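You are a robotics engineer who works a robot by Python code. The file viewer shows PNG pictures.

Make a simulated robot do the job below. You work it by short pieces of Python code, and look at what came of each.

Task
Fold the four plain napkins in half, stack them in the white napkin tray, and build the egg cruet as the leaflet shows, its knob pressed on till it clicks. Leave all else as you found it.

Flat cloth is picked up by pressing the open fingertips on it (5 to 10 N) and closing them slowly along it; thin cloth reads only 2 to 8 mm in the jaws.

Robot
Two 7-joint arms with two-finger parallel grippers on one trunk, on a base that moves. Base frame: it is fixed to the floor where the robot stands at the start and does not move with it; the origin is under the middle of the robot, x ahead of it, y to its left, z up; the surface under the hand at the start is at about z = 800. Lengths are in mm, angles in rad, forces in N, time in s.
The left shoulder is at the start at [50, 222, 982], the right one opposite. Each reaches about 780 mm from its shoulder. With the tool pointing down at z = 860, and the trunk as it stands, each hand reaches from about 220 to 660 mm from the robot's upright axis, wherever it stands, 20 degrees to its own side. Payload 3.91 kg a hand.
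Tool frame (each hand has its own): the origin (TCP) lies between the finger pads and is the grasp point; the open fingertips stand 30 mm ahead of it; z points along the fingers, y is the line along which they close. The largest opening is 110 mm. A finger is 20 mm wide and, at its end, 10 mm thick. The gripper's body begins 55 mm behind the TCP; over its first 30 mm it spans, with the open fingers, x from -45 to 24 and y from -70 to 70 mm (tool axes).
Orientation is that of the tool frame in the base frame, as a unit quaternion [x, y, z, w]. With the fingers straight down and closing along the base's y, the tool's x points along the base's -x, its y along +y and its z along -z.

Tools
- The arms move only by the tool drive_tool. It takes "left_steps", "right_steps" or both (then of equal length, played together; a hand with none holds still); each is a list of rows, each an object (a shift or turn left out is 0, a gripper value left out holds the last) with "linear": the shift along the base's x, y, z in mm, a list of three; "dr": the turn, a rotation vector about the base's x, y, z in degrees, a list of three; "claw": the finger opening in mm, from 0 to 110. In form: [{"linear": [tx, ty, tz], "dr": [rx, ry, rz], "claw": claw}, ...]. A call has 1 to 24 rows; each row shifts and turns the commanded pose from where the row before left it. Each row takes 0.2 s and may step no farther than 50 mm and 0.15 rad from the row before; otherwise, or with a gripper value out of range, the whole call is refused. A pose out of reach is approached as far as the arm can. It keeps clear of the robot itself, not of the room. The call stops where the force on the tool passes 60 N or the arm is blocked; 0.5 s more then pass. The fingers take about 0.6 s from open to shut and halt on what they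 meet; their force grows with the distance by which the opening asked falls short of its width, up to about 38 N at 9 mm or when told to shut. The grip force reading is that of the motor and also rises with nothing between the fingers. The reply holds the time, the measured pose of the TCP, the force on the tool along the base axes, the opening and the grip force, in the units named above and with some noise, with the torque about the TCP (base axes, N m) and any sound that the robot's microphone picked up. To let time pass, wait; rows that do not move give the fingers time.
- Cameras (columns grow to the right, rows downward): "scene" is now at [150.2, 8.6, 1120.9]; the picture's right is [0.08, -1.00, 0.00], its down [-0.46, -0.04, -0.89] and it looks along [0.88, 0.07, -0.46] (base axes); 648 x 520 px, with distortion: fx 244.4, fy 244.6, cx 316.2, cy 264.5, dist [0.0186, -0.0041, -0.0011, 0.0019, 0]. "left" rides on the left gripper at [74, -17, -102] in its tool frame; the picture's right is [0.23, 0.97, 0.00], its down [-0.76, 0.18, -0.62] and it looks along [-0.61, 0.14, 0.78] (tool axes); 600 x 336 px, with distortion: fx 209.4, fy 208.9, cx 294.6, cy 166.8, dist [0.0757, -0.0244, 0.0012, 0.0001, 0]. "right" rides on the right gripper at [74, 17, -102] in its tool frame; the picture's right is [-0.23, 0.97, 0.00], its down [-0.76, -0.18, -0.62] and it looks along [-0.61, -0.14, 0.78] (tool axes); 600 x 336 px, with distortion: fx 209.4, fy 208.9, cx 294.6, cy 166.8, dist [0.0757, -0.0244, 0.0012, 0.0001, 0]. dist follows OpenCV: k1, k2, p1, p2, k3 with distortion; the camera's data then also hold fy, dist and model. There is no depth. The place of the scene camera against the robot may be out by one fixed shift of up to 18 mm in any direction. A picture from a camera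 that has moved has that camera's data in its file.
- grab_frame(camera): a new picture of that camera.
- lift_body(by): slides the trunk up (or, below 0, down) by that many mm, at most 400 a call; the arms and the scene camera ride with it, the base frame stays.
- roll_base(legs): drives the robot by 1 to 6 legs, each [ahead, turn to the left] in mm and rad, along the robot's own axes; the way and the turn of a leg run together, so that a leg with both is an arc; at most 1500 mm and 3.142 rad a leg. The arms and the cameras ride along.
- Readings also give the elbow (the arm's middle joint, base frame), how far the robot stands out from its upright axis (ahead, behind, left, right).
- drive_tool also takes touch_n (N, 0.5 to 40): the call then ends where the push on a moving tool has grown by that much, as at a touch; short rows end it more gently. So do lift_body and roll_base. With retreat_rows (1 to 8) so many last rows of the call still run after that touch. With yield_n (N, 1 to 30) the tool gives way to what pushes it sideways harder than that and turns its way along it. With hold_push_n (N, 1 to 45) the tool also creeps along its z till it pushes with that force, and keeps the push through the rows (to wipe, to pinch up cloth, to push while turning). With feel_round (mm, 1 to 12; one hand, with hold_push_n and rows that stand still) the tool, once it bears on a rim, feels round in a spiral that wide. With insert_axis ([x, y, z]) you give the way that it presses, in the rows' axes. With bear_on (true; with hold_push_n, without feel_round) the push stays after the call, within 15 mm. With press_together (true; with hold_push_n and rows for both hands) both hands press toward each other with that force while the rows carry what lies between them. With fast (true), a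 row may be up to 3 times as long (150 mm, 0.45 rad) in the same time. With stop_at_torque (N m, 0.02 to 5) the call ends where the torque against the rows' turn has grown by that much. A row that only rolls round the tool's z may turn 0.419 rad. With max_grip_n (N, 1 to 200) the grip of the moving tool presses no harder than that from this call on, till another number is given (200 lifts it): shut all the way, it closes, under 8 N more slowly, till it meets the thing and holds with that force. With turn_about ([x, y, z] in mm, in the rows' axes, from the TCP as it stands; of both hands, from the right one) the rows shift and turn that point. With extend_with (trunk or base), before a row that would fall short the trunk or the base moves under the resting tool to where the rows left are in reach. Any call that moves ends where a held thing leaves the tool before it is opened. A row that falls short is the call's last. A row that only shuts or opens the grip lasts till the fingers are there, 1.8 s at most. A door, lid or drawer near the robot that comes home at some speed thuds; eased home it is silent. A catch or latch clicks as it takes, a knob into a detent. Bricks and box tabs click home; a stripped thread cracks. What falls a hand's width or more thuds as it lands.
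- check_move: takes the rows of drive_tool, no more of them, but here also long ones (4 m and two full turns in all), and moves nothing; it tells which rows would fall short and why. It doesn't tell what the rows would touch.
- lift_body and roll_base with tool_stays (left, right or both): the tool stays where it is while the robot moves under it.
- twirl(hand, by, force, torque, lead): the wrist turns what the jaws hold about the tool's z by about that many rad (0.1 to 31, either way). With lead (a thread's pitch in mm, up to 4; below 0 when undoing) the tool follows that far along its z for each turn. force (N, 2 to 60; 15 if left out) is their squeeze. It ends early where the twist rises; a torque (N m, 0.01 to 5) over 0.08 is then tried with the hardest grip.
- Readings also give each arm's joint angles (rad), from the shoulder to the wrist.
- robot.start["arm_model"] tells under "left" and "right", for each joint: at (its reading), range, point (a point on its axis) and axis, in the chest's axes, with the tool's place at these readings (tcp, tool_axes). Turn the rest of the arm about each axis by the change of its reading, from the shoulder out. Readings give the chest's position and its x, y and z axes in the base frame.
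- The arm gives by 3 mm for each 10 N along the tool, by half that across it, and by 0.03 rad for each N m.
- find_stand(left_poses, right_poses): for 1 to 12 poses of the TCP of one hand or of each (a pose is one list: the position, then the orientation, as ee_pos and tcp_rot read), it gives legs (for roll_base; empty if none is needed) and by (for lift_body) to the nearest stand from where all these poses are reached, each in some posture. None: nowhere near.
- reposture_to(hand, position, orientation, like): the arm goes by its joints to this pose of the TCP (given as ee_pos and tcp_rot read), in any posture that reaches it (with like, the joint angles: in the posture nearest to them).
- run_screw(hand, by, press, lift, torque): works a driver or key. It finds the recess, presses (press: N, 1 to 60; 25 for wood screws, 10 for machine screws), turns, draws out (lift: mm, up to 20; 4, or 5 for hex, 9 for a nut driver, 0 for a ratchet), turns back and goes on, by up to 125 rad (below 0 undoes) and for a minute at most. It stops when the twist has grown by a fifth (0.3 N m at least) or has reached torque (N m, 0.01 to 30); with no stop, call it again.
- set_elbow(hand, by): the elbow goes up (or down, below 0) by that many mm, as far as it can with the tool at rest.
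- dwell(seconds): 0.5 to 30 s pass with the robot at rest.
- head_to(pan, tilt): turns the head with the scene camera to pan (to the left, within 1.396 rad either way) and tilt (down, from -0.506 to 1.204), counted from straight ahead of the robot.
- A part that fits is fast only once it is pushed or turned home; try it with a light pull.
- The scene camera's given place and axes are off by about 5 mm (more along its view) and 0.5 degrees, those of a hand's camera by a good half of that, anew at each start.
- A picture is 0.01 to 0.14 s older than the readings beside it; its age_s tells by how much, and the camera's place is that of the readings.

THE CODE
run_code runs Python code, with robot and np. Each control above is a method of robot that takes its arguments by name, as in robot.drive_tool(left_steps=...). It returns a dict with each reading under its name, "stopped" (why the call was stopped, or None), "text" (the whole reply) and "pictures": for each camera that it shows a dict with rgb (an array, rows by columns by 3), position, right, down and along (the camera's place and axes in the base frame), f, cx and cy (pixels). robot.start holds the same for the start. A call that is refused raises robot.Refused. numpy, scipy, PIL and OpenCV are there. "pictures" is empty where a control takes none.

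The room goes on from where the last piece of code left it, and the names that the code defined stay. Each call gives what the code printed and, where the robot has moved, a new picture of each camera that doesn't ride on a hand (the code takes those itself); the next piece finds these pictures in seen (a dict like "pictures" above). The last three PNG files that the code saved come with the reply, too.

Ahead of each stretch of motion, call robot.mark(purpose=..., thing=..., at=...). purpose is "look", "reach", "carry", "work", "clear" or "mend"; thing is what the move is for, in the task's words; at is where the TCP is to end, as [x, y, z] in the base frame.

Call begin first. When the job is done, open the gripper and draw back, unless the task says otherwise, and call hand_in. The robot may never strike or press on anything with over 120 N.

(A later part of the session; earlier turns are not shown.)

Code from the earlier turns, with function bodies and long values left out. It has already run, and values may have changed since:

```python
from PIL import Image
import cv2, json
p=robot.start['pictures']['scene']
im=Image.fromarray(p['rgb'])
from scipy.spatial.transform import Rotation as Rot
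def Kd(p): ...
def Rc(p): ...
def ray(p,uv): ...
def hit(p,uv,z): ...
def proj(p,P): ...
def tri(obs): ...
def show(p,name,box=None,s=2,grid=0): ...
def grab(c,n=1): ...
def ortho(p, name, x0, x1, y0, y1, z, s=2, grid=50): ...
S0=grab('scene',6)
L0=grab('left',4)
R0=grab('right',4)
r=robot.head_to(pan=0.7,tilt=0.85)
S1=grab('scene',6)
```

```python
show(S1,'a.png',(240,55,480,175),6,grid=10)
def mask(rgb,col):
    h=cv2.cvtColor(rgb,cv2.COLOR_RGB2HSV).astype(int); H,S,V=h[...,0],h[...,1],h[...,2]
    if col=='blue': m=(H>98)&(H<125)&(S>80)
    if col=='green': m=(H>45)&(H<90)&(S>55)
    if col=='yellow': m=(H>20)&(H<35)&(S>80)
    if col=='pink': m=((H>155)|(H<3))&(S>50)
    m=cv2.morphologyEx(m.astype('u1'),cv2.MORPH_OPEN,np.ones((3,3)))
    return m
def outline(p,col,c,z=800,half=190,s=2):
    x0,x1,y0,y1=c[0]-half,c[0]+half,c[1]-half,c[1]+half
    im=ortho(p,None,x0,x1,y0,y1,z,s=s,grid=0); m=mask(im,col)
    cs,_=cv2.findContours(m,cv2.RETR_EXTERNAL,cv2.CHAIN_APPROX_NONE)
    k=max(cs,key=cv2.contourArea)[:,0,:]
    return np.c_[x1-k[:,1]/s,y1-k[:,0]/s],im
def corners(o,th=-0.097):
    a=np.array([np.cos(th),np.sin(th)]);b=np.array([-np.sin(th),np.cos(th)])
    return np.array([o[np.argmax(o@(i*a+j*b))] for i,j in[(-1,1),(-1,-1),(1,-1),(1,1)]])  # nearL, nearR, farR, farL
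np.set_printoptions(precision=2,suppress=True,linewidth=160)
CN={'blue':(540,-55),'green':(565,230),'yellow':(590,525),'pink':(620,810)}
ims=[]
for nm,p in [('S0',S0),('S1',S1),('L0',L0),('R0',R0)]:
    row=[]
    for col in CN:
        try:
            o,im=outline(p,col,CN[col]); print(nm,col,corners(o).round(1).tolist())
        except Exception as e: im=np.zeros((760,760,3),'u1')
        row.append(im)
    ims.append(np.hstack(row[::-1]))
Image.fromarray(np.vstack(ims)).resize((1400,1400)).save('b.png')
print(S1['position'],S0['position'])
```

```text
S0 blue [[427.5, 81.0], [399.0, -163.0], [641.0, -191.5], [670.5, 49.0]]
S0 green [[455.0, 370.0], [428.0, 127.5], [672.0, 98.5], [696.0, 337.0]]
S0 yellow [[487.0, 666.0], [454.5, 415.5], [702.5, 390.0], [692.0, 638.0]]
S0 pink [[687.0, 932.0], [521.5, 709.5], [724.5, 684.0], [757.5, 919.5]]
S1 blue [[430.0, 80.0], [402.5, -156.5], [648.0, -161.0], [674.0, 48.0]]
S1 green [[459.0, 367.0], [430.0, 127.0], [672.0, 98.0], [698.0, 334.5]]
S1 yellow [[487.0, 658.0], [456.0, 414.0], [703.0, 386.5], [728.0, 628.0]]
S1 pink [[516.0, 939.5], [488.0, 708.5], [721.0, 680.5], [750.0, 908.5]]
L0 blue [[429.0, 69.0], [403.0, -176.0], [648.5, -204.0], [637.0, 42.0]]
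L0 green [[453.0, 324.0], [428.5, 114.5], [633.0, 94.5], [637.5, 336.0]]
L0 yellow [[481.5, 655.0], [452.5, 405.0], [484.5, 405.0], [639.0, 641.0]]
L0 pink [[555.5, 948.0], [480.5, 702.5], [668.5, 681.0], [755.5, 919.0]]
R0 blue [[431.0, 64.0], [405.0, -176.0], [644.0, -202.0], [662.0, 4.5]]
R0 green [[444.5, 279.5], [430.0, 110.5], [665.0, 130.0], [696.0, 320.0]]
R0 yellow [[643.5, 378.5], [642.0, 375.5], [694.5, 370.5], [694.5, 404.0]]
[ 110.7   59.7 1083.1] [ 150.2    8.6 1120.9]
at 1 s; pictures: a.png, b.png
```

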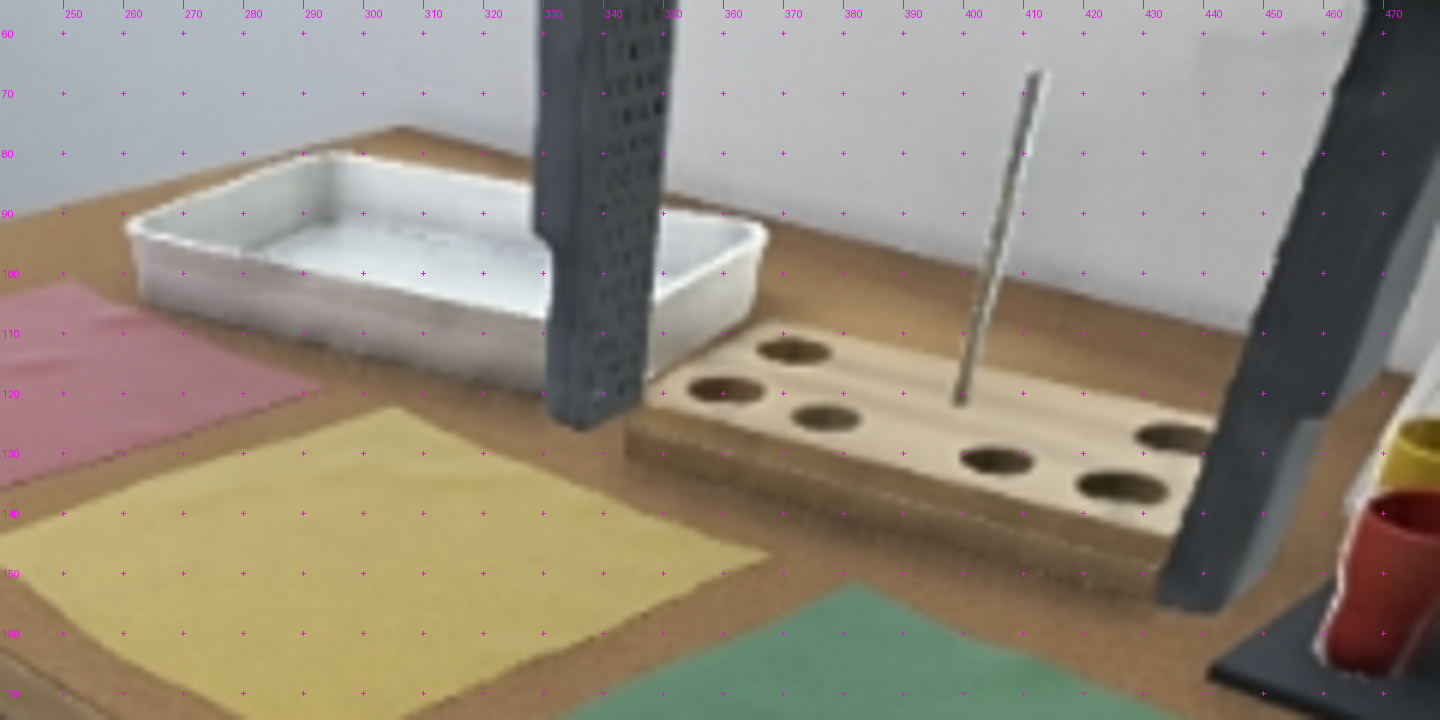

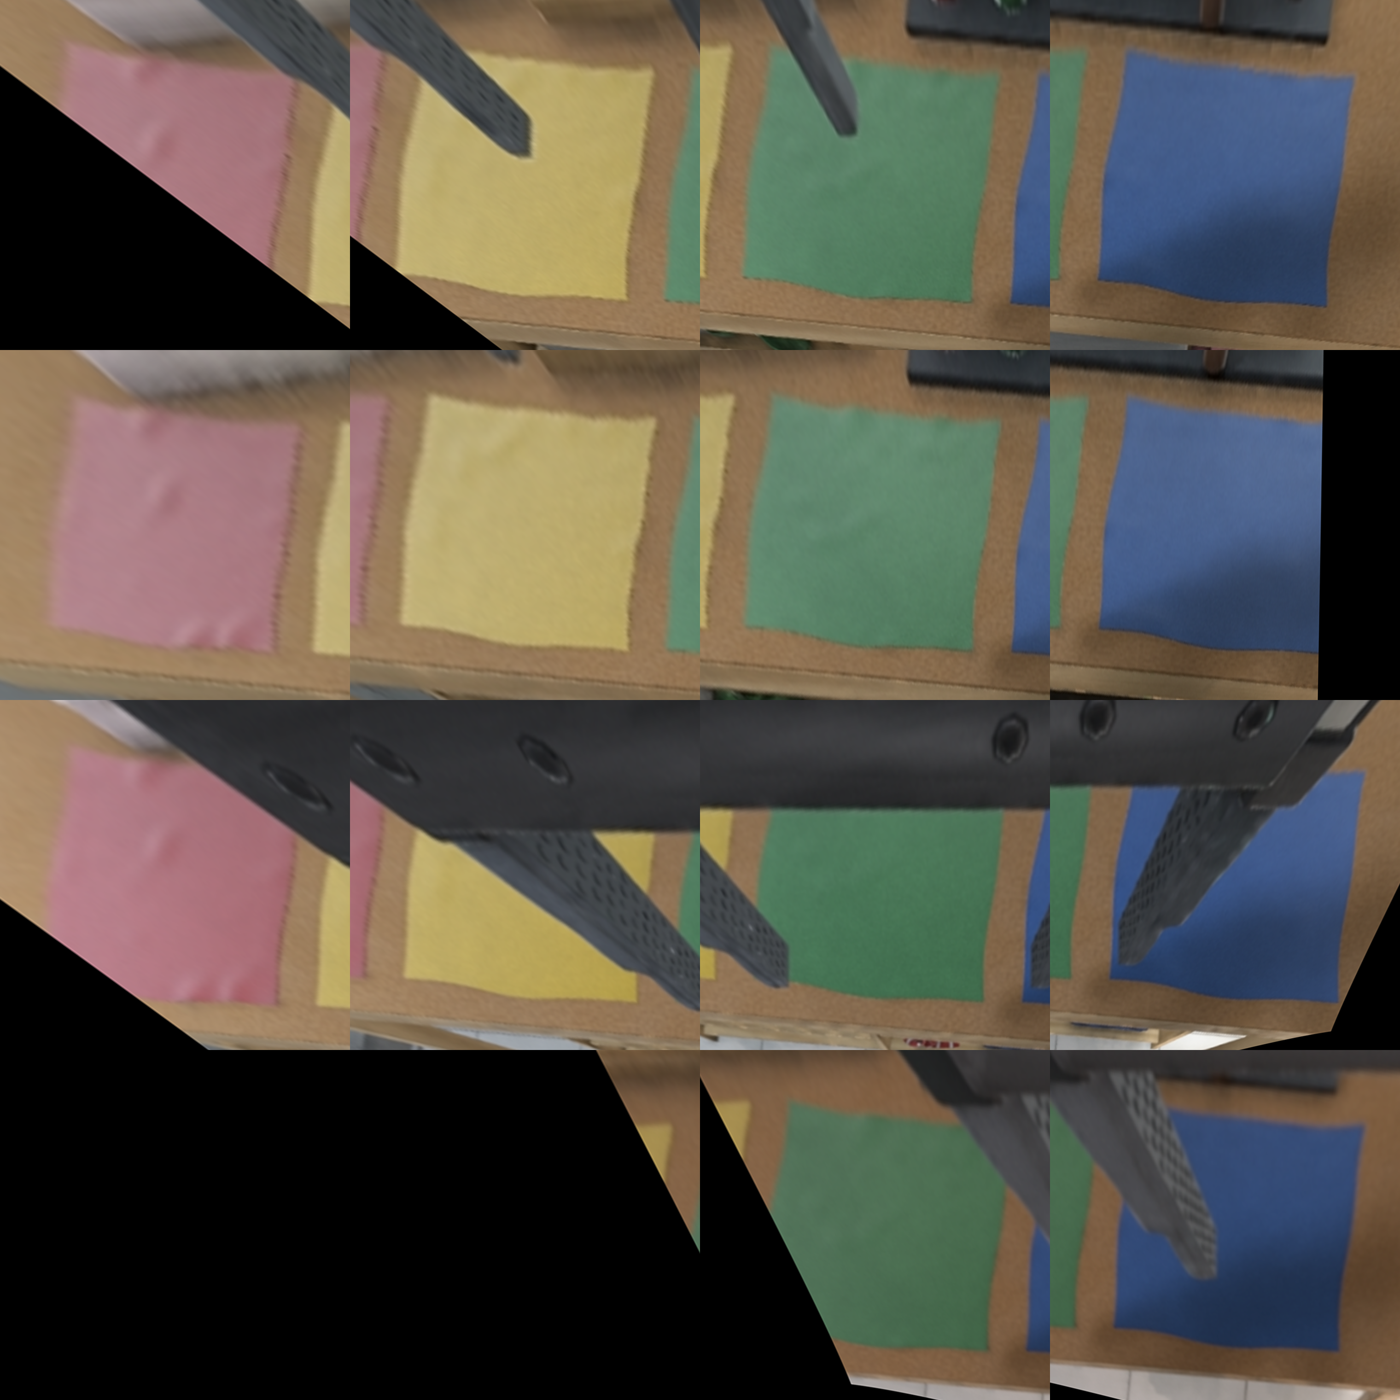

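```python
AM=robot.start['arm_model']
def fk(h,q,full=False):
    m=AM[h];R=np.eye(3);t=np.zeros(3);pts=[];axs=[]
    for i in range(7):
        a=np.array(m['axis'][i]);a=a/np.linalg.norm(a);p=np.array(m['point'][i])
        pts.append(R@p+t);axs.append(R@a)
        Ri=Rot.from_rotvec(a*(q[i]-m['at'][i])).as_matrix()
        t=R@(p-Ri@p)+t;R=R@Ri
    P=R@np.array(m['tcp'])+t;M=R@np.array(m['tool_axes']).T
    return (P,M,np.array(pts),np.array(axs)) if full else (P,M)
def ik(h,P,M,q0,it=80):
    q=np.array(q0,float);rg=np.array(AM[h]['range']);lo=rg[:,0]+.03;hi=rg[:,1]-.03
    for _ in range(it):
        p,m,pts,axs=fk(h,q,True)
        e=np.r_[(P-p)/300,Rot.from_matrix(M@m.T).as_rotvec()]
        if np.linalg.norm(e)<1e-4:break
        J=np.vstack([np.cross(axs,p-pts).T/300,axs.T])
        for k in range(3):
            dq=J.T@np.linalg.solve(J@J.T+1e-3*np.eye(6),e)
            bad=((q<=lo)&(dq<0))|((q>=hi)&(dq>0))
            if not bad.any():break
            J=J.copy();J[:,bad]=0
        dq*=min(1,.3/(np.abs(dq).max()+1e-9));q=np.clip(q+dq,lo,hi)
    return q,np.linalg.norm(e[:3])*300,np.linalg.norm(e[3:])
def Rz(a): return Rot.from_rotvec([0,0,a]).as_matrix()
def Ry(a): return Rot.from_rotvec([0,a,0]).as_matrix()
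DOWN=np.diag([-1.,1,-1])
ST=dict(robot.start)
def upd(r):
    global ST
    ST={**ST,**r}; return r
upd(r)
def pose(h): return np.array(ST[h+'_ee_pos'],float),Rot.from_quat(ST[h+'_tcp_rot']).as_matrix()
def rowsto(h,P,M=None,claw=None,n=None,P0=None,M0=None,step=45,rstep=.14):
    p0,m0=pose(h)
    if P0 is not None:p0=P0
    if M0 is not None:m0=M0
    if M is None:M=m0
    d=np.array(P)-p0;rv=Rot.from_matrix(M@m0.T).as_rotvec()
    if n is None:n=int(max(1,np.ceil(np.linalg.norm(d)/step),np.ceil(np.linalg.norm(rv)/rstep)))
    rows=[{'linear':(d/n).tolist(),'dr':np.degrees(rv/n).tolist()} for i in range(n)]
    if claw is not None: rows[0]['claw']=claw
    return rows
th=-0.108
for sl,sr in[(-1,1),(1,-1)]:
    # sl=-1: left camera outside
    ML=Rz(th+sl*np.pi/2)@DOWN; MR=Rz(th+sr*np.pi/2)@DOWN
    print('left tool x',ML[:,0],'right tool x',MR[:,0])
    PL=np.array([551,40,835.]);PR=np.array([526,-178,835.])
    for h,P,M in[('left',PL,ML),('right',PR,MR)]:
        q,e,er=ik(h,P-np.array(ST['chest position']),M,ST[h+'_joint angles']);print(h,q,round(e,1),round(er,3))
    c=robot.check_move(left_steps=rowsto('left',PL,ML,n=12),right_steps=rowsto('right',PR,MR,n=12));print(c['text'])
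def fixS(p):
    p=dict(p);p['position']=p['position']+np.array([2,-13,0]);return p
s1=fixS(S1);s0=fixS(S0)
print('bottom FL',hit(s1,(264,105),800),'bottom BR',hit(s1,(364,106),800))
for z in(835,845,855):print(z,hit(s1,[(261,92),(293,80),(367,92.5),(330,107.5),(349,104)],z).round().tolist())
ortho(s1,'a.png',650,1100,450,1000,845,s=2)
ortho(s0,'b.png',650,1100,450,1000,845,s=2)
```

```text
left tool x [0.11 0.99 0.  ] right tool x [-0.11 -0.99  0.  ]
left [ 1.64  0.58 -1.52  1.66 -1.74  1.58 -2.97] 119.5 0.853
right [ 2.36  0.68 -2.45  1.88 -1.55  1.1  -2.97] 83.6 0.729
left hand would fall short: row 7, 8, 9, 10, 11, 12 (row 7: joint 7 at its end (1 is at the shoulder); short by 6.0 mm and 0.035 rad; another posture of the arm reaches the last pose; with extend_with the robot looks for a place from which the rows are in reach)
right hand would fall short: row 8, 9, 10, 11, 12 (row 8: joint 6, 7 at its end (1 is at the shoulder); short by 21.0 mm and 0.105 rad; another posture of the arm reaches the last pose; with extend_with the robot looks for a place from which the rows are in reach)
left tool x [-0.11 -0.99  0.  ] right tool x [0.11 0.99 0.  ]
left [ 1.94  0.05 -2.18  0.99 -0.92  1.34 -0.94] 0.0 0.0
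right [ 2.2   0.32 -2.53  1.36 -0.75  1.12 -0.92] 0.0 0.0
every row is in reach
bottom FL [760.95 837.16 800.  ] bottom BR [979.09 558.02 800.  ]
835 [[767.0, 851.0, 835.0], [955.0, 877.0, 835.0], [998.0, 564.0, 835.0], [795.0, 567.0, 835.0], [858.0, 542.0, 835.0]]
845 [[741.0, 819.0, 845.0], [921.0, 843.0, 845.0], [962.0, 543.0, 845.0], [767.0, 546.0, 845.0], [828.0, 522.0, 845.0]]
855 [[714.0, 786.0, 855.0], [887.0, 810.0, 855.0], [926.0, 522.0, 855.0], [740.0, 525.0, 855.0], [798.0, 502.0, 855.0]]
at 1 s; pictures: scene, a.png, b.png
```

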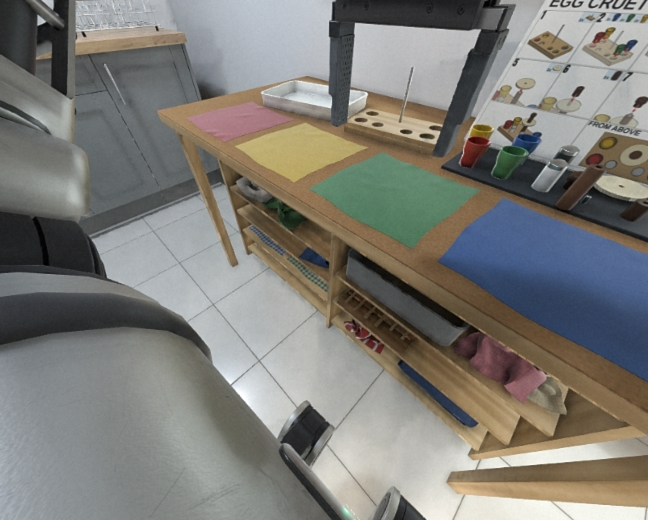

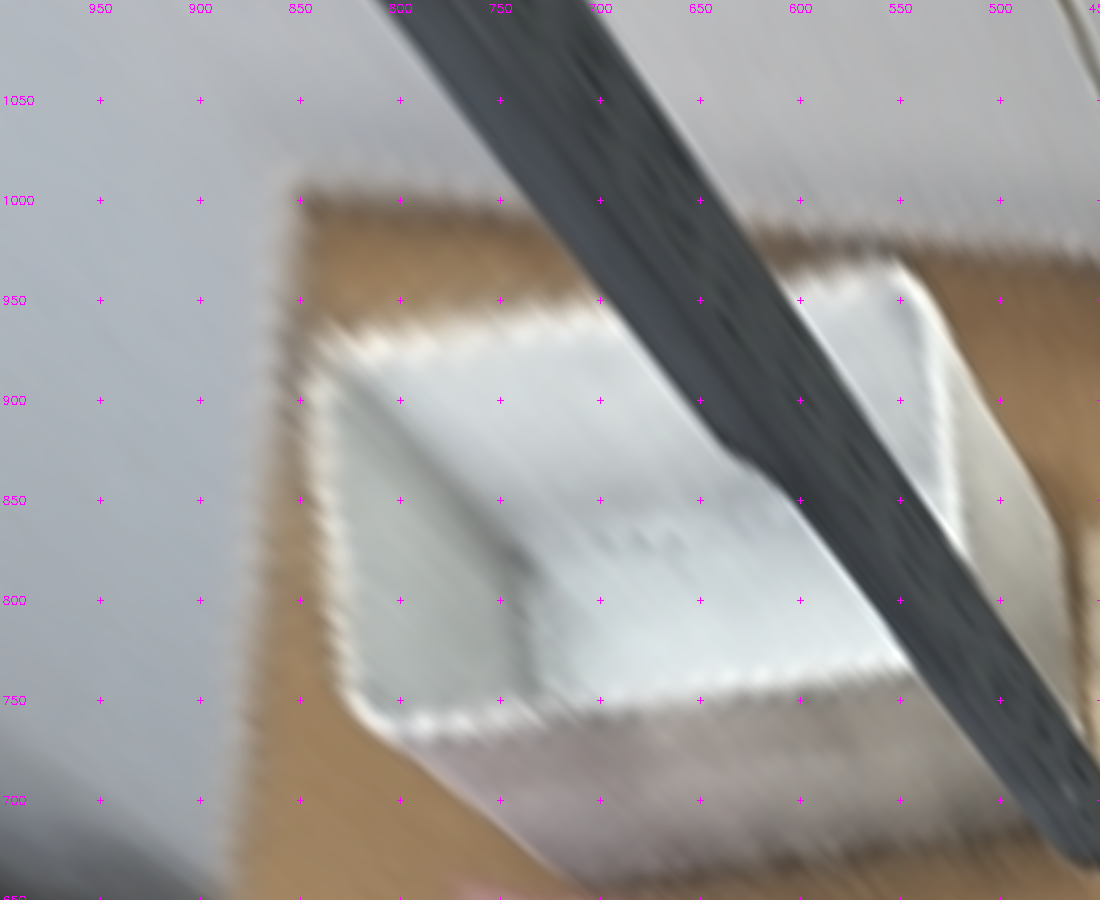

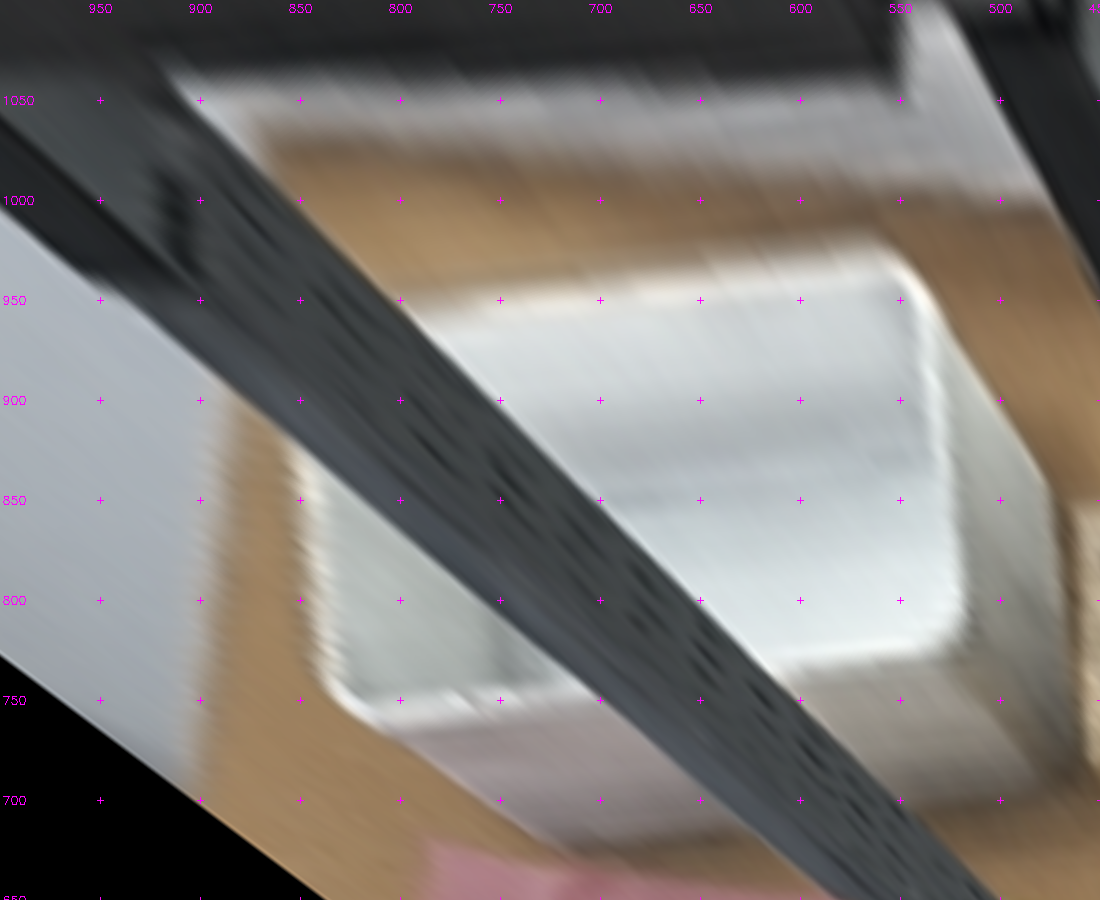

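```python
def tools(th,tilt=0.):
    # fingers close along the heading th; cameras face inward; tilt>0 points the fingers ahead
    return Rz(th)@Ry(-tilt)@Rz(np.pi/2)@DOWN, Rz(th)@Ry(-tilt)@Rz(-np.pi/2)@DOWN
ML,MR=tools(-0.11)
b=np.array([-np.sin(-.11),np.cos(-.11),0])
for sep in(225,210,195,180,160):
    c0=np.array([538,-68,835.])
    c=robot.check_move(left_steps=rowsto('left',c0+b*sep/2,ML,n=12),right_steps=rowsto('right',c0-b*sep/2,MR,n=12));print(sep,c['text'])
o,im=outline(fixS(S0),'blue',CN['blue'])
def midline(o,th=-0.1):
    C=corners(o,th)
    a=(C[3]+C[2]-C[0]-C[1]);a/=np.linalg.norm(a);b=np.array([-a[1],a[0]])
    out=[]
    for (n,f),sg in(((C[0],C[3]),1),((C[1],C[2]),-1)):
        m=(n+f)/2;sel=o[(np.abs((o-m)@a)<10)&(np.abs((o-m)@b)<30)]
        out.append(m+b*np.mean((sel-m)@b))
    return C,out
print(midline(o))
show(S0,'a.png',(0,60,240,300),4)
```

```text
225 every row is in reach
210 every row is in reach
195 every row is in reach
180 every row is in reach
160 every row is in reach
(array([[ 429.5,   68. ],
       [ 401. , -176. ],
       [ 643. , -204.5],
       [ 672.5,   36. ]]), [array([552.  ,  60.04]), array([ 522.11, -189.33])])
at 1 s; pictures: scene, a.png
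```

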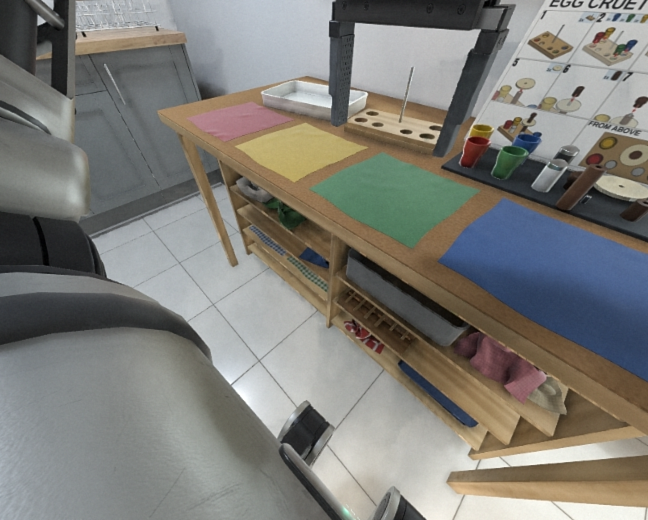

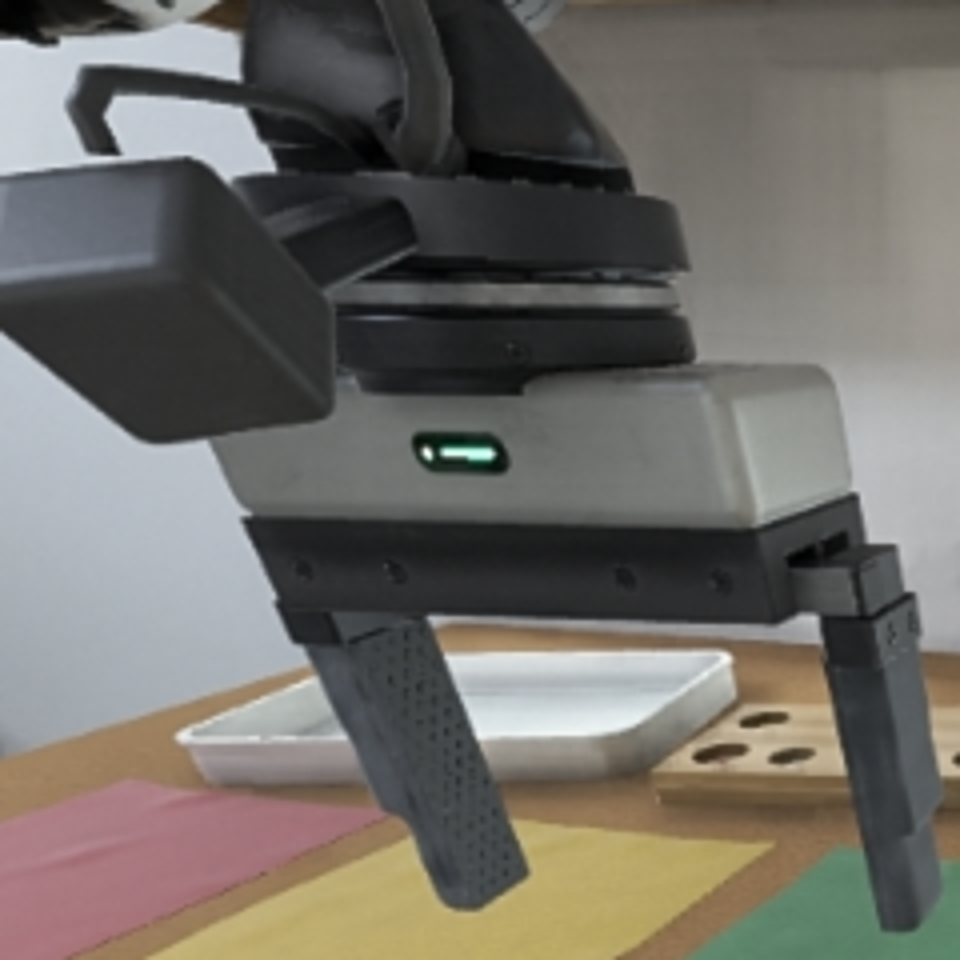

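```python
from scipy.spatial.transform import Slerp
def path(h,wps,n=None,claw=None,step=42,rstep=.13,ease=True,start=None,smooth=0):
    # wps: list of (P,M or None); returns rows along the polyline, eased at both ends
    p0,m0=start if start is not None else pose(h)
    Ps=[p0];Ms=[m0]
    for P,M in wps: Ps.append(np.array(P,float));Ms.append(Ms[-1] if M is None else M)
    Ps=np.array(Ps);Rs=Rot.from_matrix(np.array(Ms))
    seg=[max(np.linalg.norm(Ps[i+1]-Ps[i])/step,(Rs[i+1]*Rs[i].inv()).magnitude()/rstep,1e-6) for i in range(len(Ps)-1)]
    T=np.r_[0,np.cumsum(seg)]
    if n is None: n=int(np.ceil(T[-1]))+(1 if ease else 0)
    if n=='count': return int(np.ceil(T[-1]))+(1 if ease else 0)
    w=np.ones(n)
    if ease and n>2: w[0]=w[-1]=.5
    s=np.r_[0,np.cumsum(w)]/w.sum()*T[-1];s[-1]=T[-1]
    PP=np.array([np.interp(s,T,Ps[:,k]) for k in range(3)]).T;RR=Slerp(T,Rs)(np.clip(s,0,T[-1]))
    for _ in range(smooth): PP[1:-1]=(PP[:-2]+2*PP[1:-1]+PP[2:])/4
    rows=[{'linear':(PP[i+1]-PP[i]).tolist(),'dr':np.degrees((RR[i+1]*RR[i].inv()).as_rotvec()).tolist()} for i in range(n)]
    if claw is not None: rows[0]['claw']=float(claw)
    return rows
def brief(r):
    upd(r)
    print('t',r['time'],'stopped:',r['stopped'],'| base',r.get('robot x, y, heading'),'chest z',r['chest position'][2])
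    for h in('left','right'):
        P,M=pose(h);print(' ',h,P,'z-axis',M[:,2].round(3),'yaw',round(np.arctan2(M[1,0],M[0,0]),3),'F',r[h+'_ft_force'],'open',r[h+'_opening'],'grip',r[h+'_grasp_force'])
    known=('time','left_','right_','trunk travel','robot x','stands out','chest','head pan')
    for l in r['text'].split('\n'):
        if l.strip() and not l.startswith(known):print('  >>',l)
    return r
def both(wl,wr,claw=None,n=None,check=True,kw={},**k):
    if n is None:n=max(path('left',wl,'count',**k),path('right',wr,'count',**k))
    a=path('left',wl,n,claw,**k);b=path('right',wr,n,claw,**k)
    if check:
        c=robot.check_move(left_steps=a,right_steps=b)['text']
        if 'every row is in reach' not in c: print(c);raise RuntimeError('reach')
    return brief(robot.drive_tool(left_steps=a,right_steps=b,**kw))
def one(h,w,claw=None,n=None,check=True,kw={},**k):
    a=path(h,w,n,claw,**k)
    if check:
        c=robot.check_move(**{h+'_steps':a})['text']
        if 'every row is in reach' not in c: print(c);raise RuntimeError('reach')
    return brief(robot.drive_tool(**{h+'_steps':a},**kw))
eL=np.array([553,59.]);eR=np.array([524,-189.])
bb=(eL-eR)/np.linalg.norm(eL-eR);thb=np.arctan2(-bb[0],bb[1]);print(thb)
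ML,MR=tools(thb)
PL=np.r_[eL-bb*2,880];PR=np.r_[eR+bb*2,880]
robot.mark(purpose="reach",thing="blue napkin",at=PL.tolist())
upd(robot.head_to(pan=-0.12,tilt=0.55))
r=both([(PL,ML)],[(PR,MR)],claw=44)
S2=grab('scene',4);L2=grab('left',4);R2=grab('right',4)
show(S2,'a.png',s=2)
Image.fromarray(np.vstack([L2['rgb'],R2['rgb']])).resize((1200,1344),Image.BICUBIC).save('b.png')
a=ortho(L2,'c1.png',370,720,-100,200,800,s=2.5);b=ortho(R2,'c2.png',370,720,-320,-20,800,s=2.5)
Image.fromarray(np.hstack([np.array(Image.open('c1.png')),np.array(Image.open('c2.png'))])).save('c.png')
show(S2,'a.png',s=2);Image.open('b.png').save('b.png');Image.open('c.png').save('c.png')
```

```text
-0.11640682610469526
t 6.1 stopped: None | base [3.5, -1.2, -0.002] chest z 982.0
  left [552.5  56.6 880. ] z-axis [ 0.  0. -1.] yaw -1.687 F [0.8, 0.4, -0.2] open 44.2 grip 0.1
  right [ 524.3 -187.3  880.4] z-axis [-0. -0. -1.] yaw 1.455 F [-0.6, -0.8, 3.0] open 44.2 grip 0.0
  >> left joints allow a turn about the tool's z of: [2.094, -4.014]
  >> right joints allow a turn about the tool's z of: [3.84, -2.269]
at 6 s; pictures: scene, a.png, b.png, c.png
```

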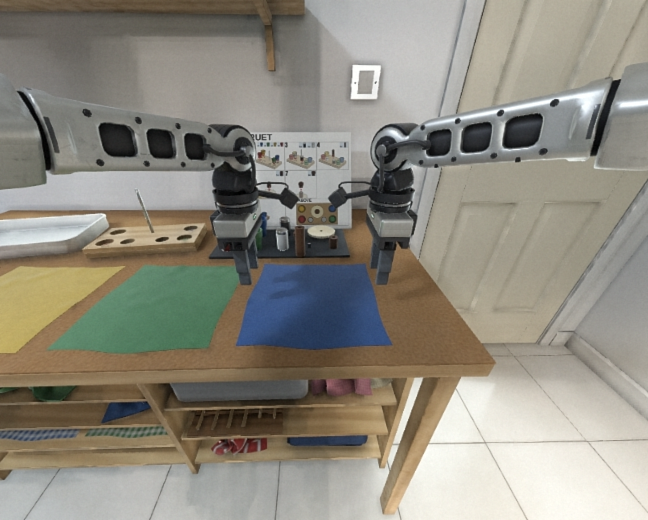

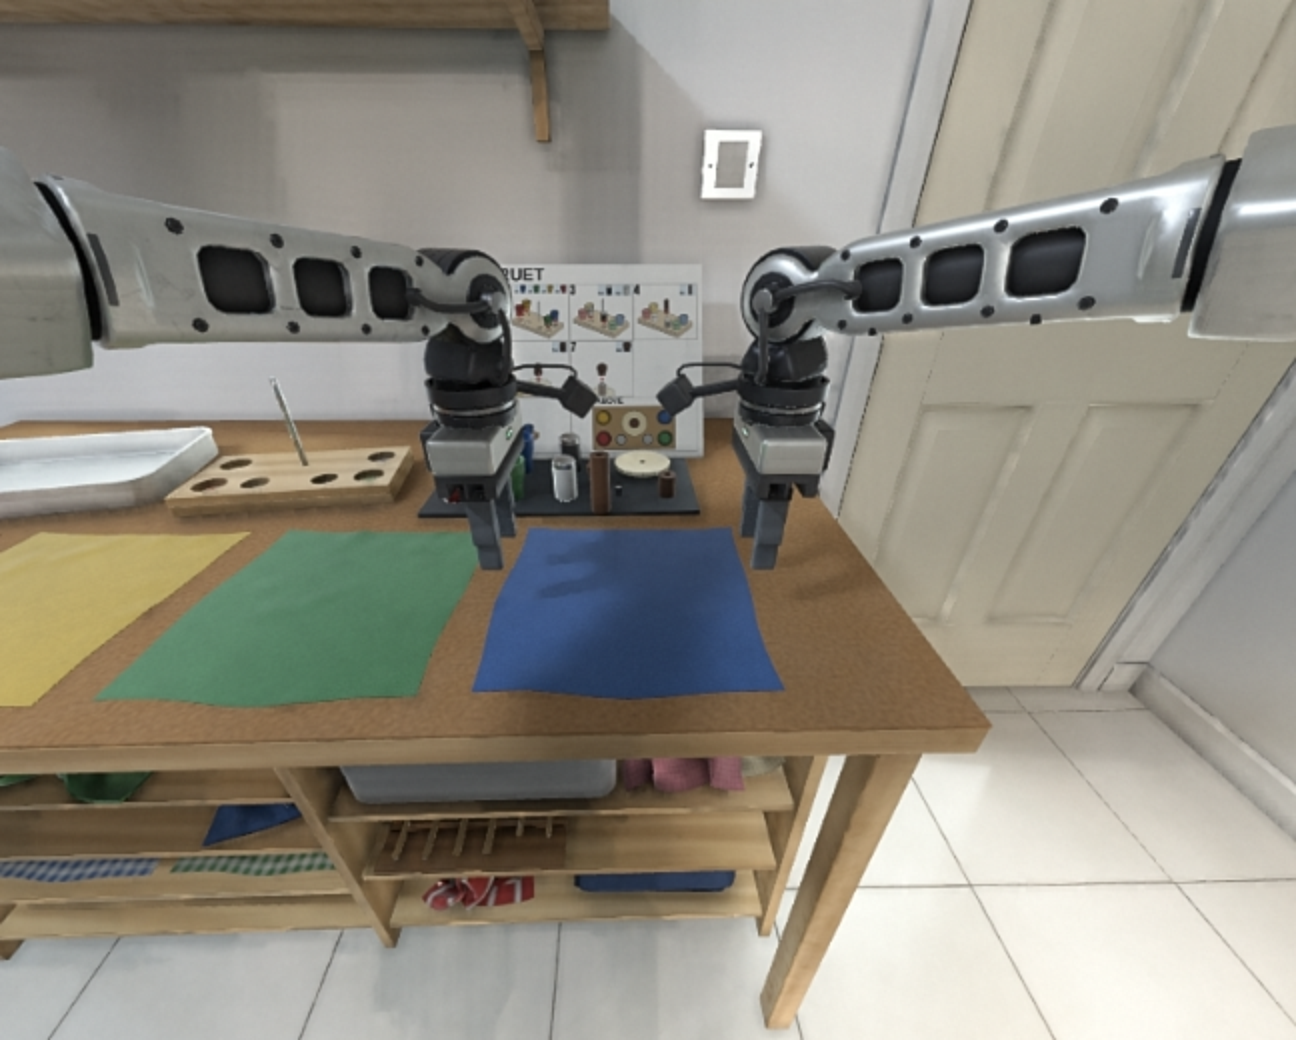

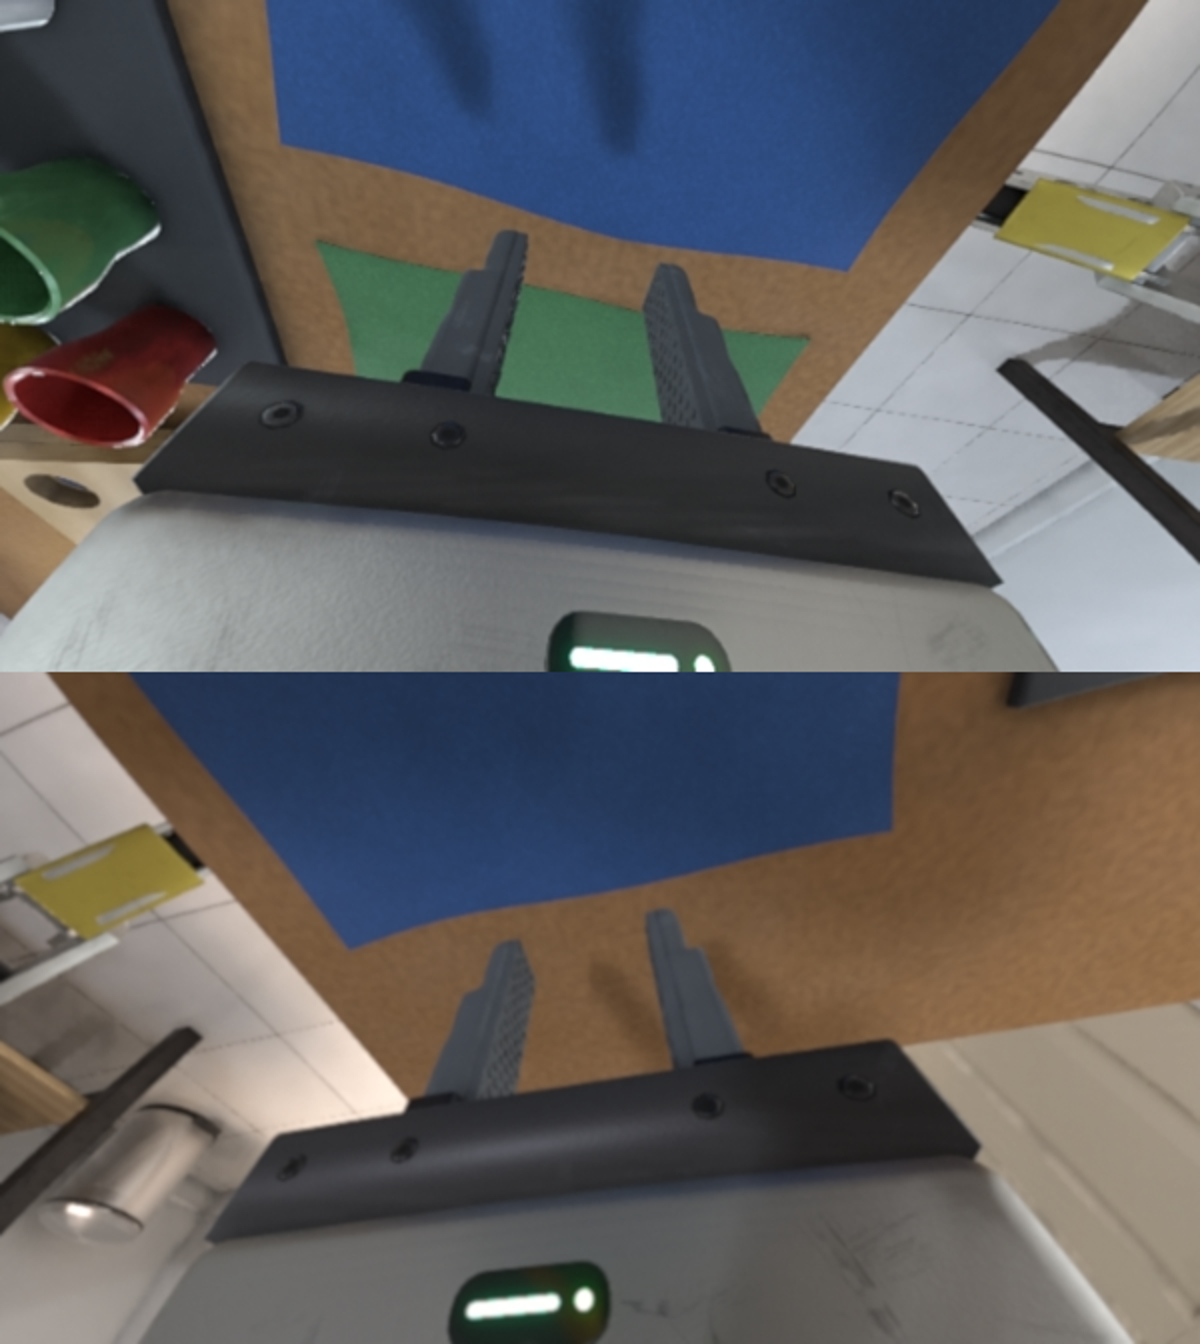

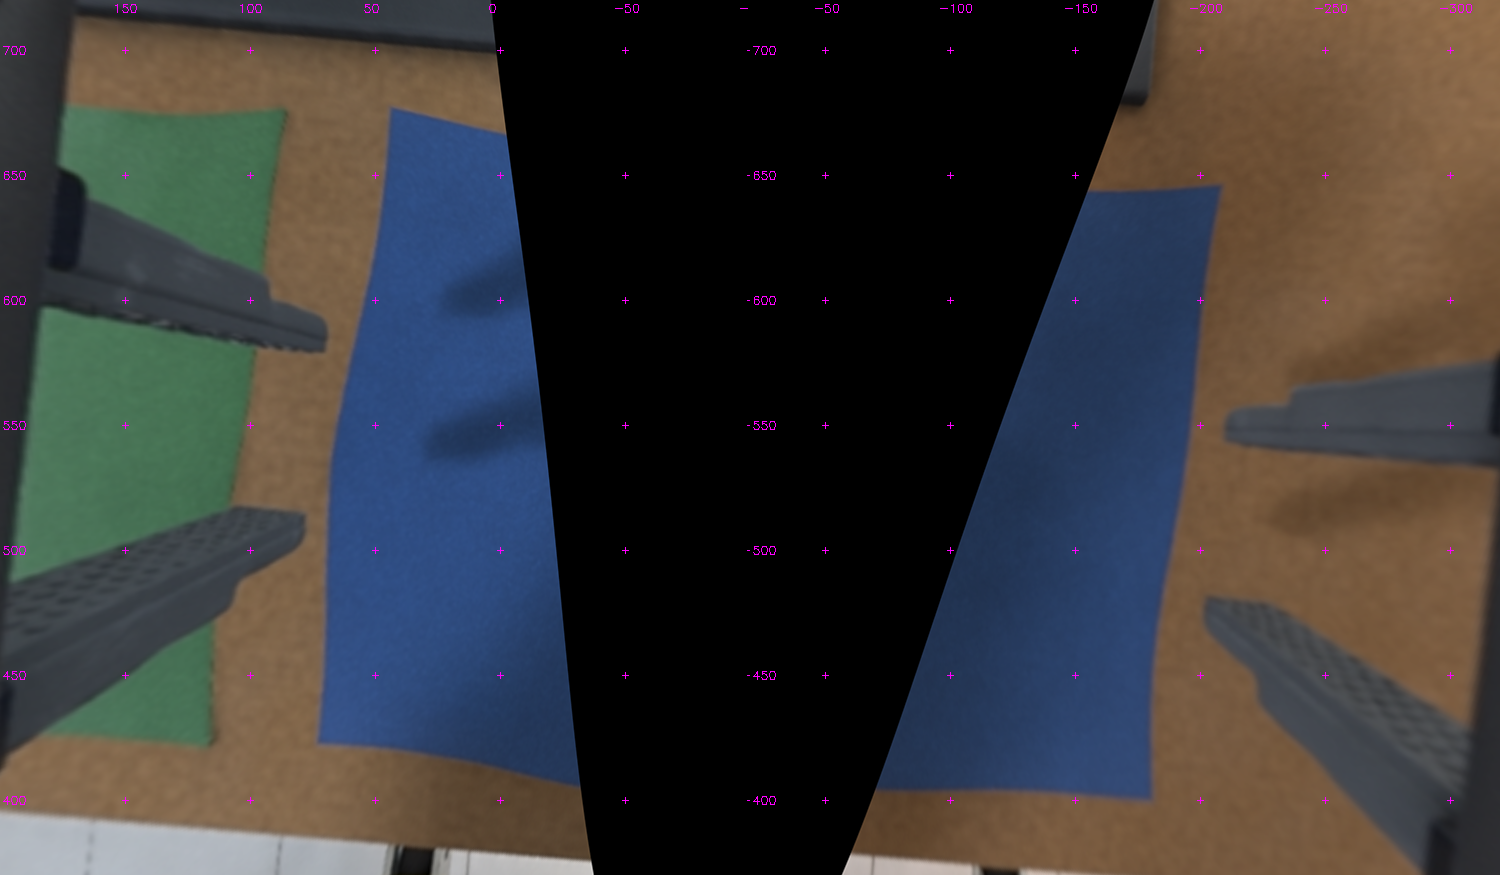

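```python
PL=np.array([547.5,50,836.]);PR=np.array([524,-178,836.])
d=PL-PR;thb=np.arctan2(-d[0],d[1]);ML,MR=tools(thb);print(thb)
robot.mark(purpose="reach",thing="blue napkin",at=[547.5,50,831])
r=both([(PL,ML)],[(PR,MR)],step=20)
def pinch(n0=5,op=44,f=7):
    rows=[{} for i in range(n0)]+[{'claw':float(max(c,0))} for c in np.arange(op-4,-1,-4)]
    rows[0]={'linear':[0,0,0]}
    rows=[dict(x,linear=[0,0,0]) for x in rows]
    return brief(robot.drive_tool(left_steps=rows,right_steps=rows,hold_push_n=f))
r=pinch()
def hands(name='b.png',n=3):
    global L,R
    L=grab('left',n);R=grab('right',n)
    Image.fromarray(np.vstack([L['rgb'],R['rgb']])).resize((1200,1344),Image.BICUBIC).save(name)
S=grab('scene',4);show(S,'a.png',(200,220,440,380),5);hands()
```

```text
-0.10270749705493111
t 7.3 stopped: None | base [3.5, -1.2, -0.002] chest z 982.0
  left [547.9  50.8 835.9] z-axis [-0. -0. -1.] yaw -1.67 F [-0.3, 0.9, 1.6] open 44.2 grip 0.0
  right [ 524.4 -177.8  835.3] z-axis [-0. -0. -1.] yaw 1.468 F [-0.4, -2.1, 3.2] open 44.2 grip 0.2
  >> left joints allow a turn about the tool's z of: [2.094, -4.014]
  >> right joints allow a turn about the tool's z of: [3.84, -2.269]
t 30.8 stopped: None | base [3.5, -1.2, -0.002] chest z 982.0
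  left [547.5  49.7 831.8] z-axis [ 0. -0. -1.] yaw -1.676 F [-0.9, 0.6, 7.1] open 2.4 grip 4.1
  right [ 523.7 -177.4  830.8] z-axis [ 0.    0.01 -1.  ] yaw 1.468 F [-1.3, -0.4, 7.2] open 2.2 grip 7.9
  >> left joints allow a turn about the tool's z of: [2.094, -4.014]
  >> right joints allow a turn about the tool's z of: [3.84, -2.269]
at 31 s; pictures: scene, a.png, b.png
```

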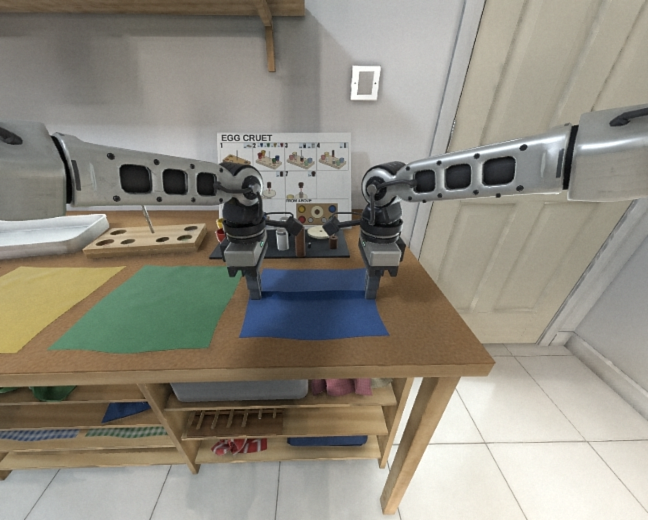

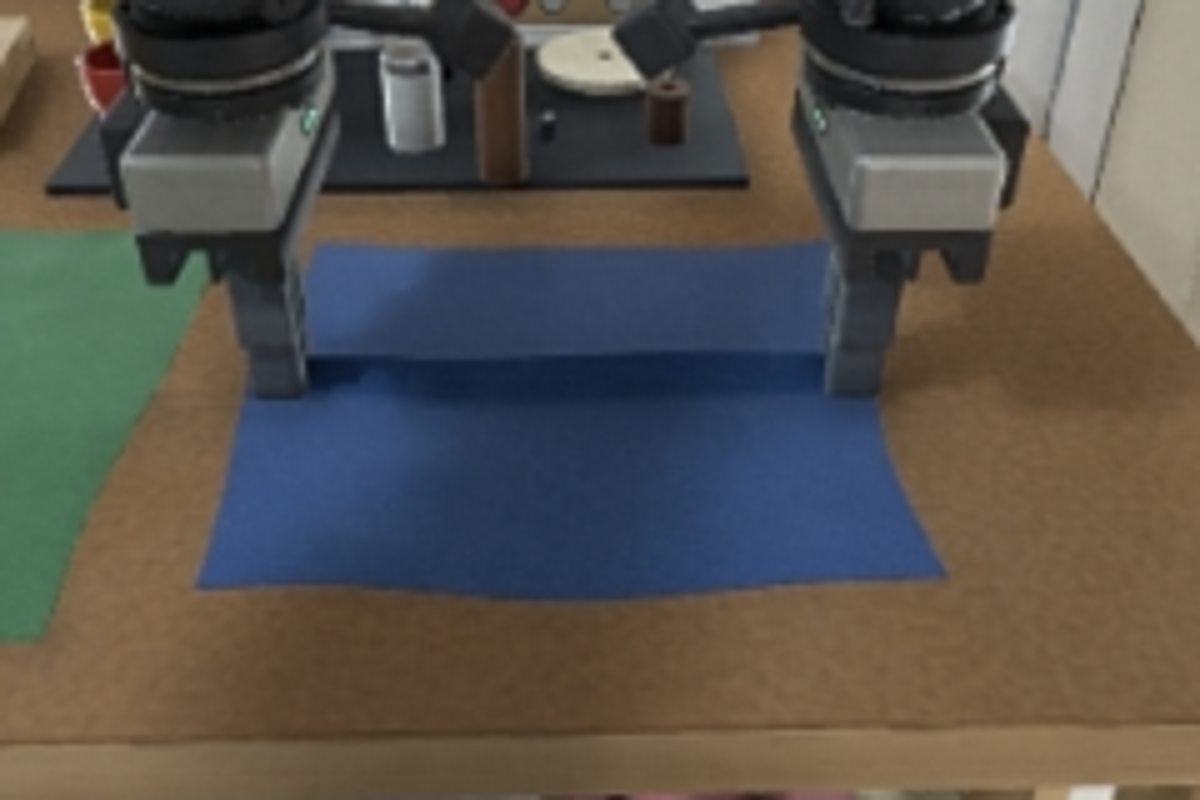

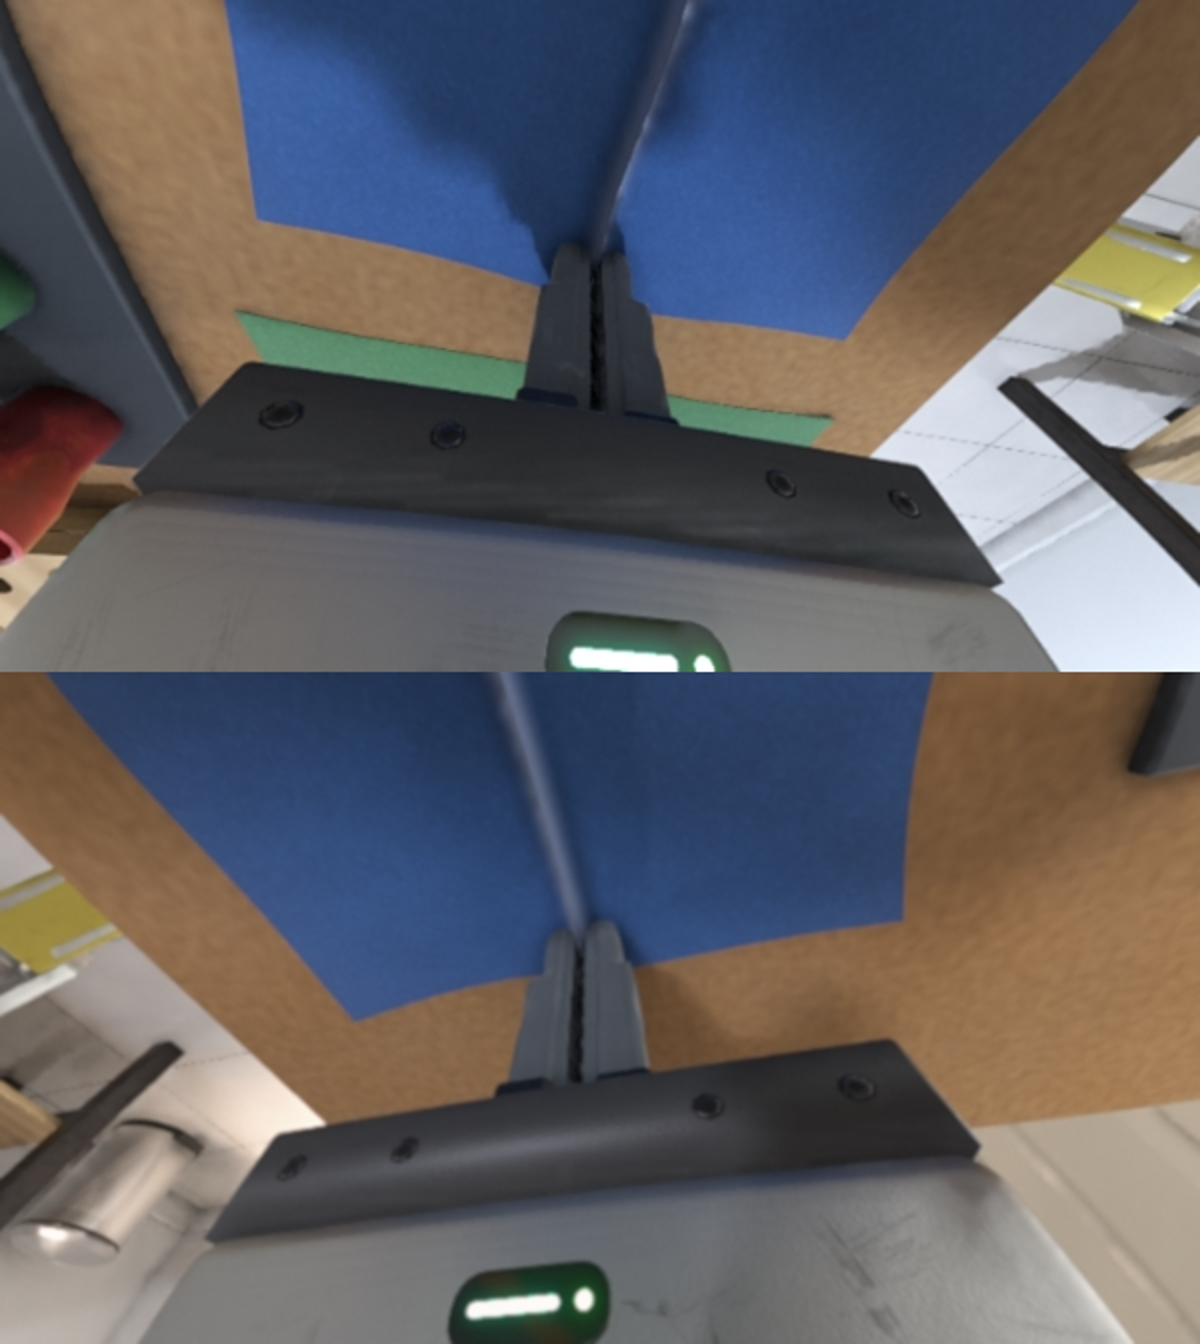

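```python
pl,_=pose('left');pr,_=pose('right')
a=np.array([np.cos(thb),np.sin(thb),0]);Z=np.array([0,0,1.])
pl[2]=pr[2]=831
robot.mark(purpose="work",thing="fold the blue napkin",at=(pl+Z*180-a*50).tolist())
r=both([(pl+Z*120,ML),(pl+Z*180-a*50,ML)],[(pr+Z*120,MR),(pr+Z*180-a*50,MR)],claw=0,step=22,smooth=1)
S=grab('scene',4);show(S,'a.png',(180,120,460,380),4);hands()
```

```text
t 33.4 stopped: None | base [3.5, -1.2, -0.002] chest z 982.0
  left [ 497.5   54.8 1007.4] z-axis [-0.01  0.01 -1.  ] yaw -1.67 F [-1.1, 0.0, 0.8] open 2.4 grip 3.4
  right [ 474.4 -172.9 1007.2] z-axis [-0. -0. -1.] yaw 1.468 F [1.4, 0.0, -0.7] open 2.2 grip 7.7
  >> left joints allow a turn about the tool's z of: [2.269, -4.014]
  >> right joints allow a turn about the tool's z of: [3.84, -2.443]
at 34 s; pictures: scene, a.png, b.png
```

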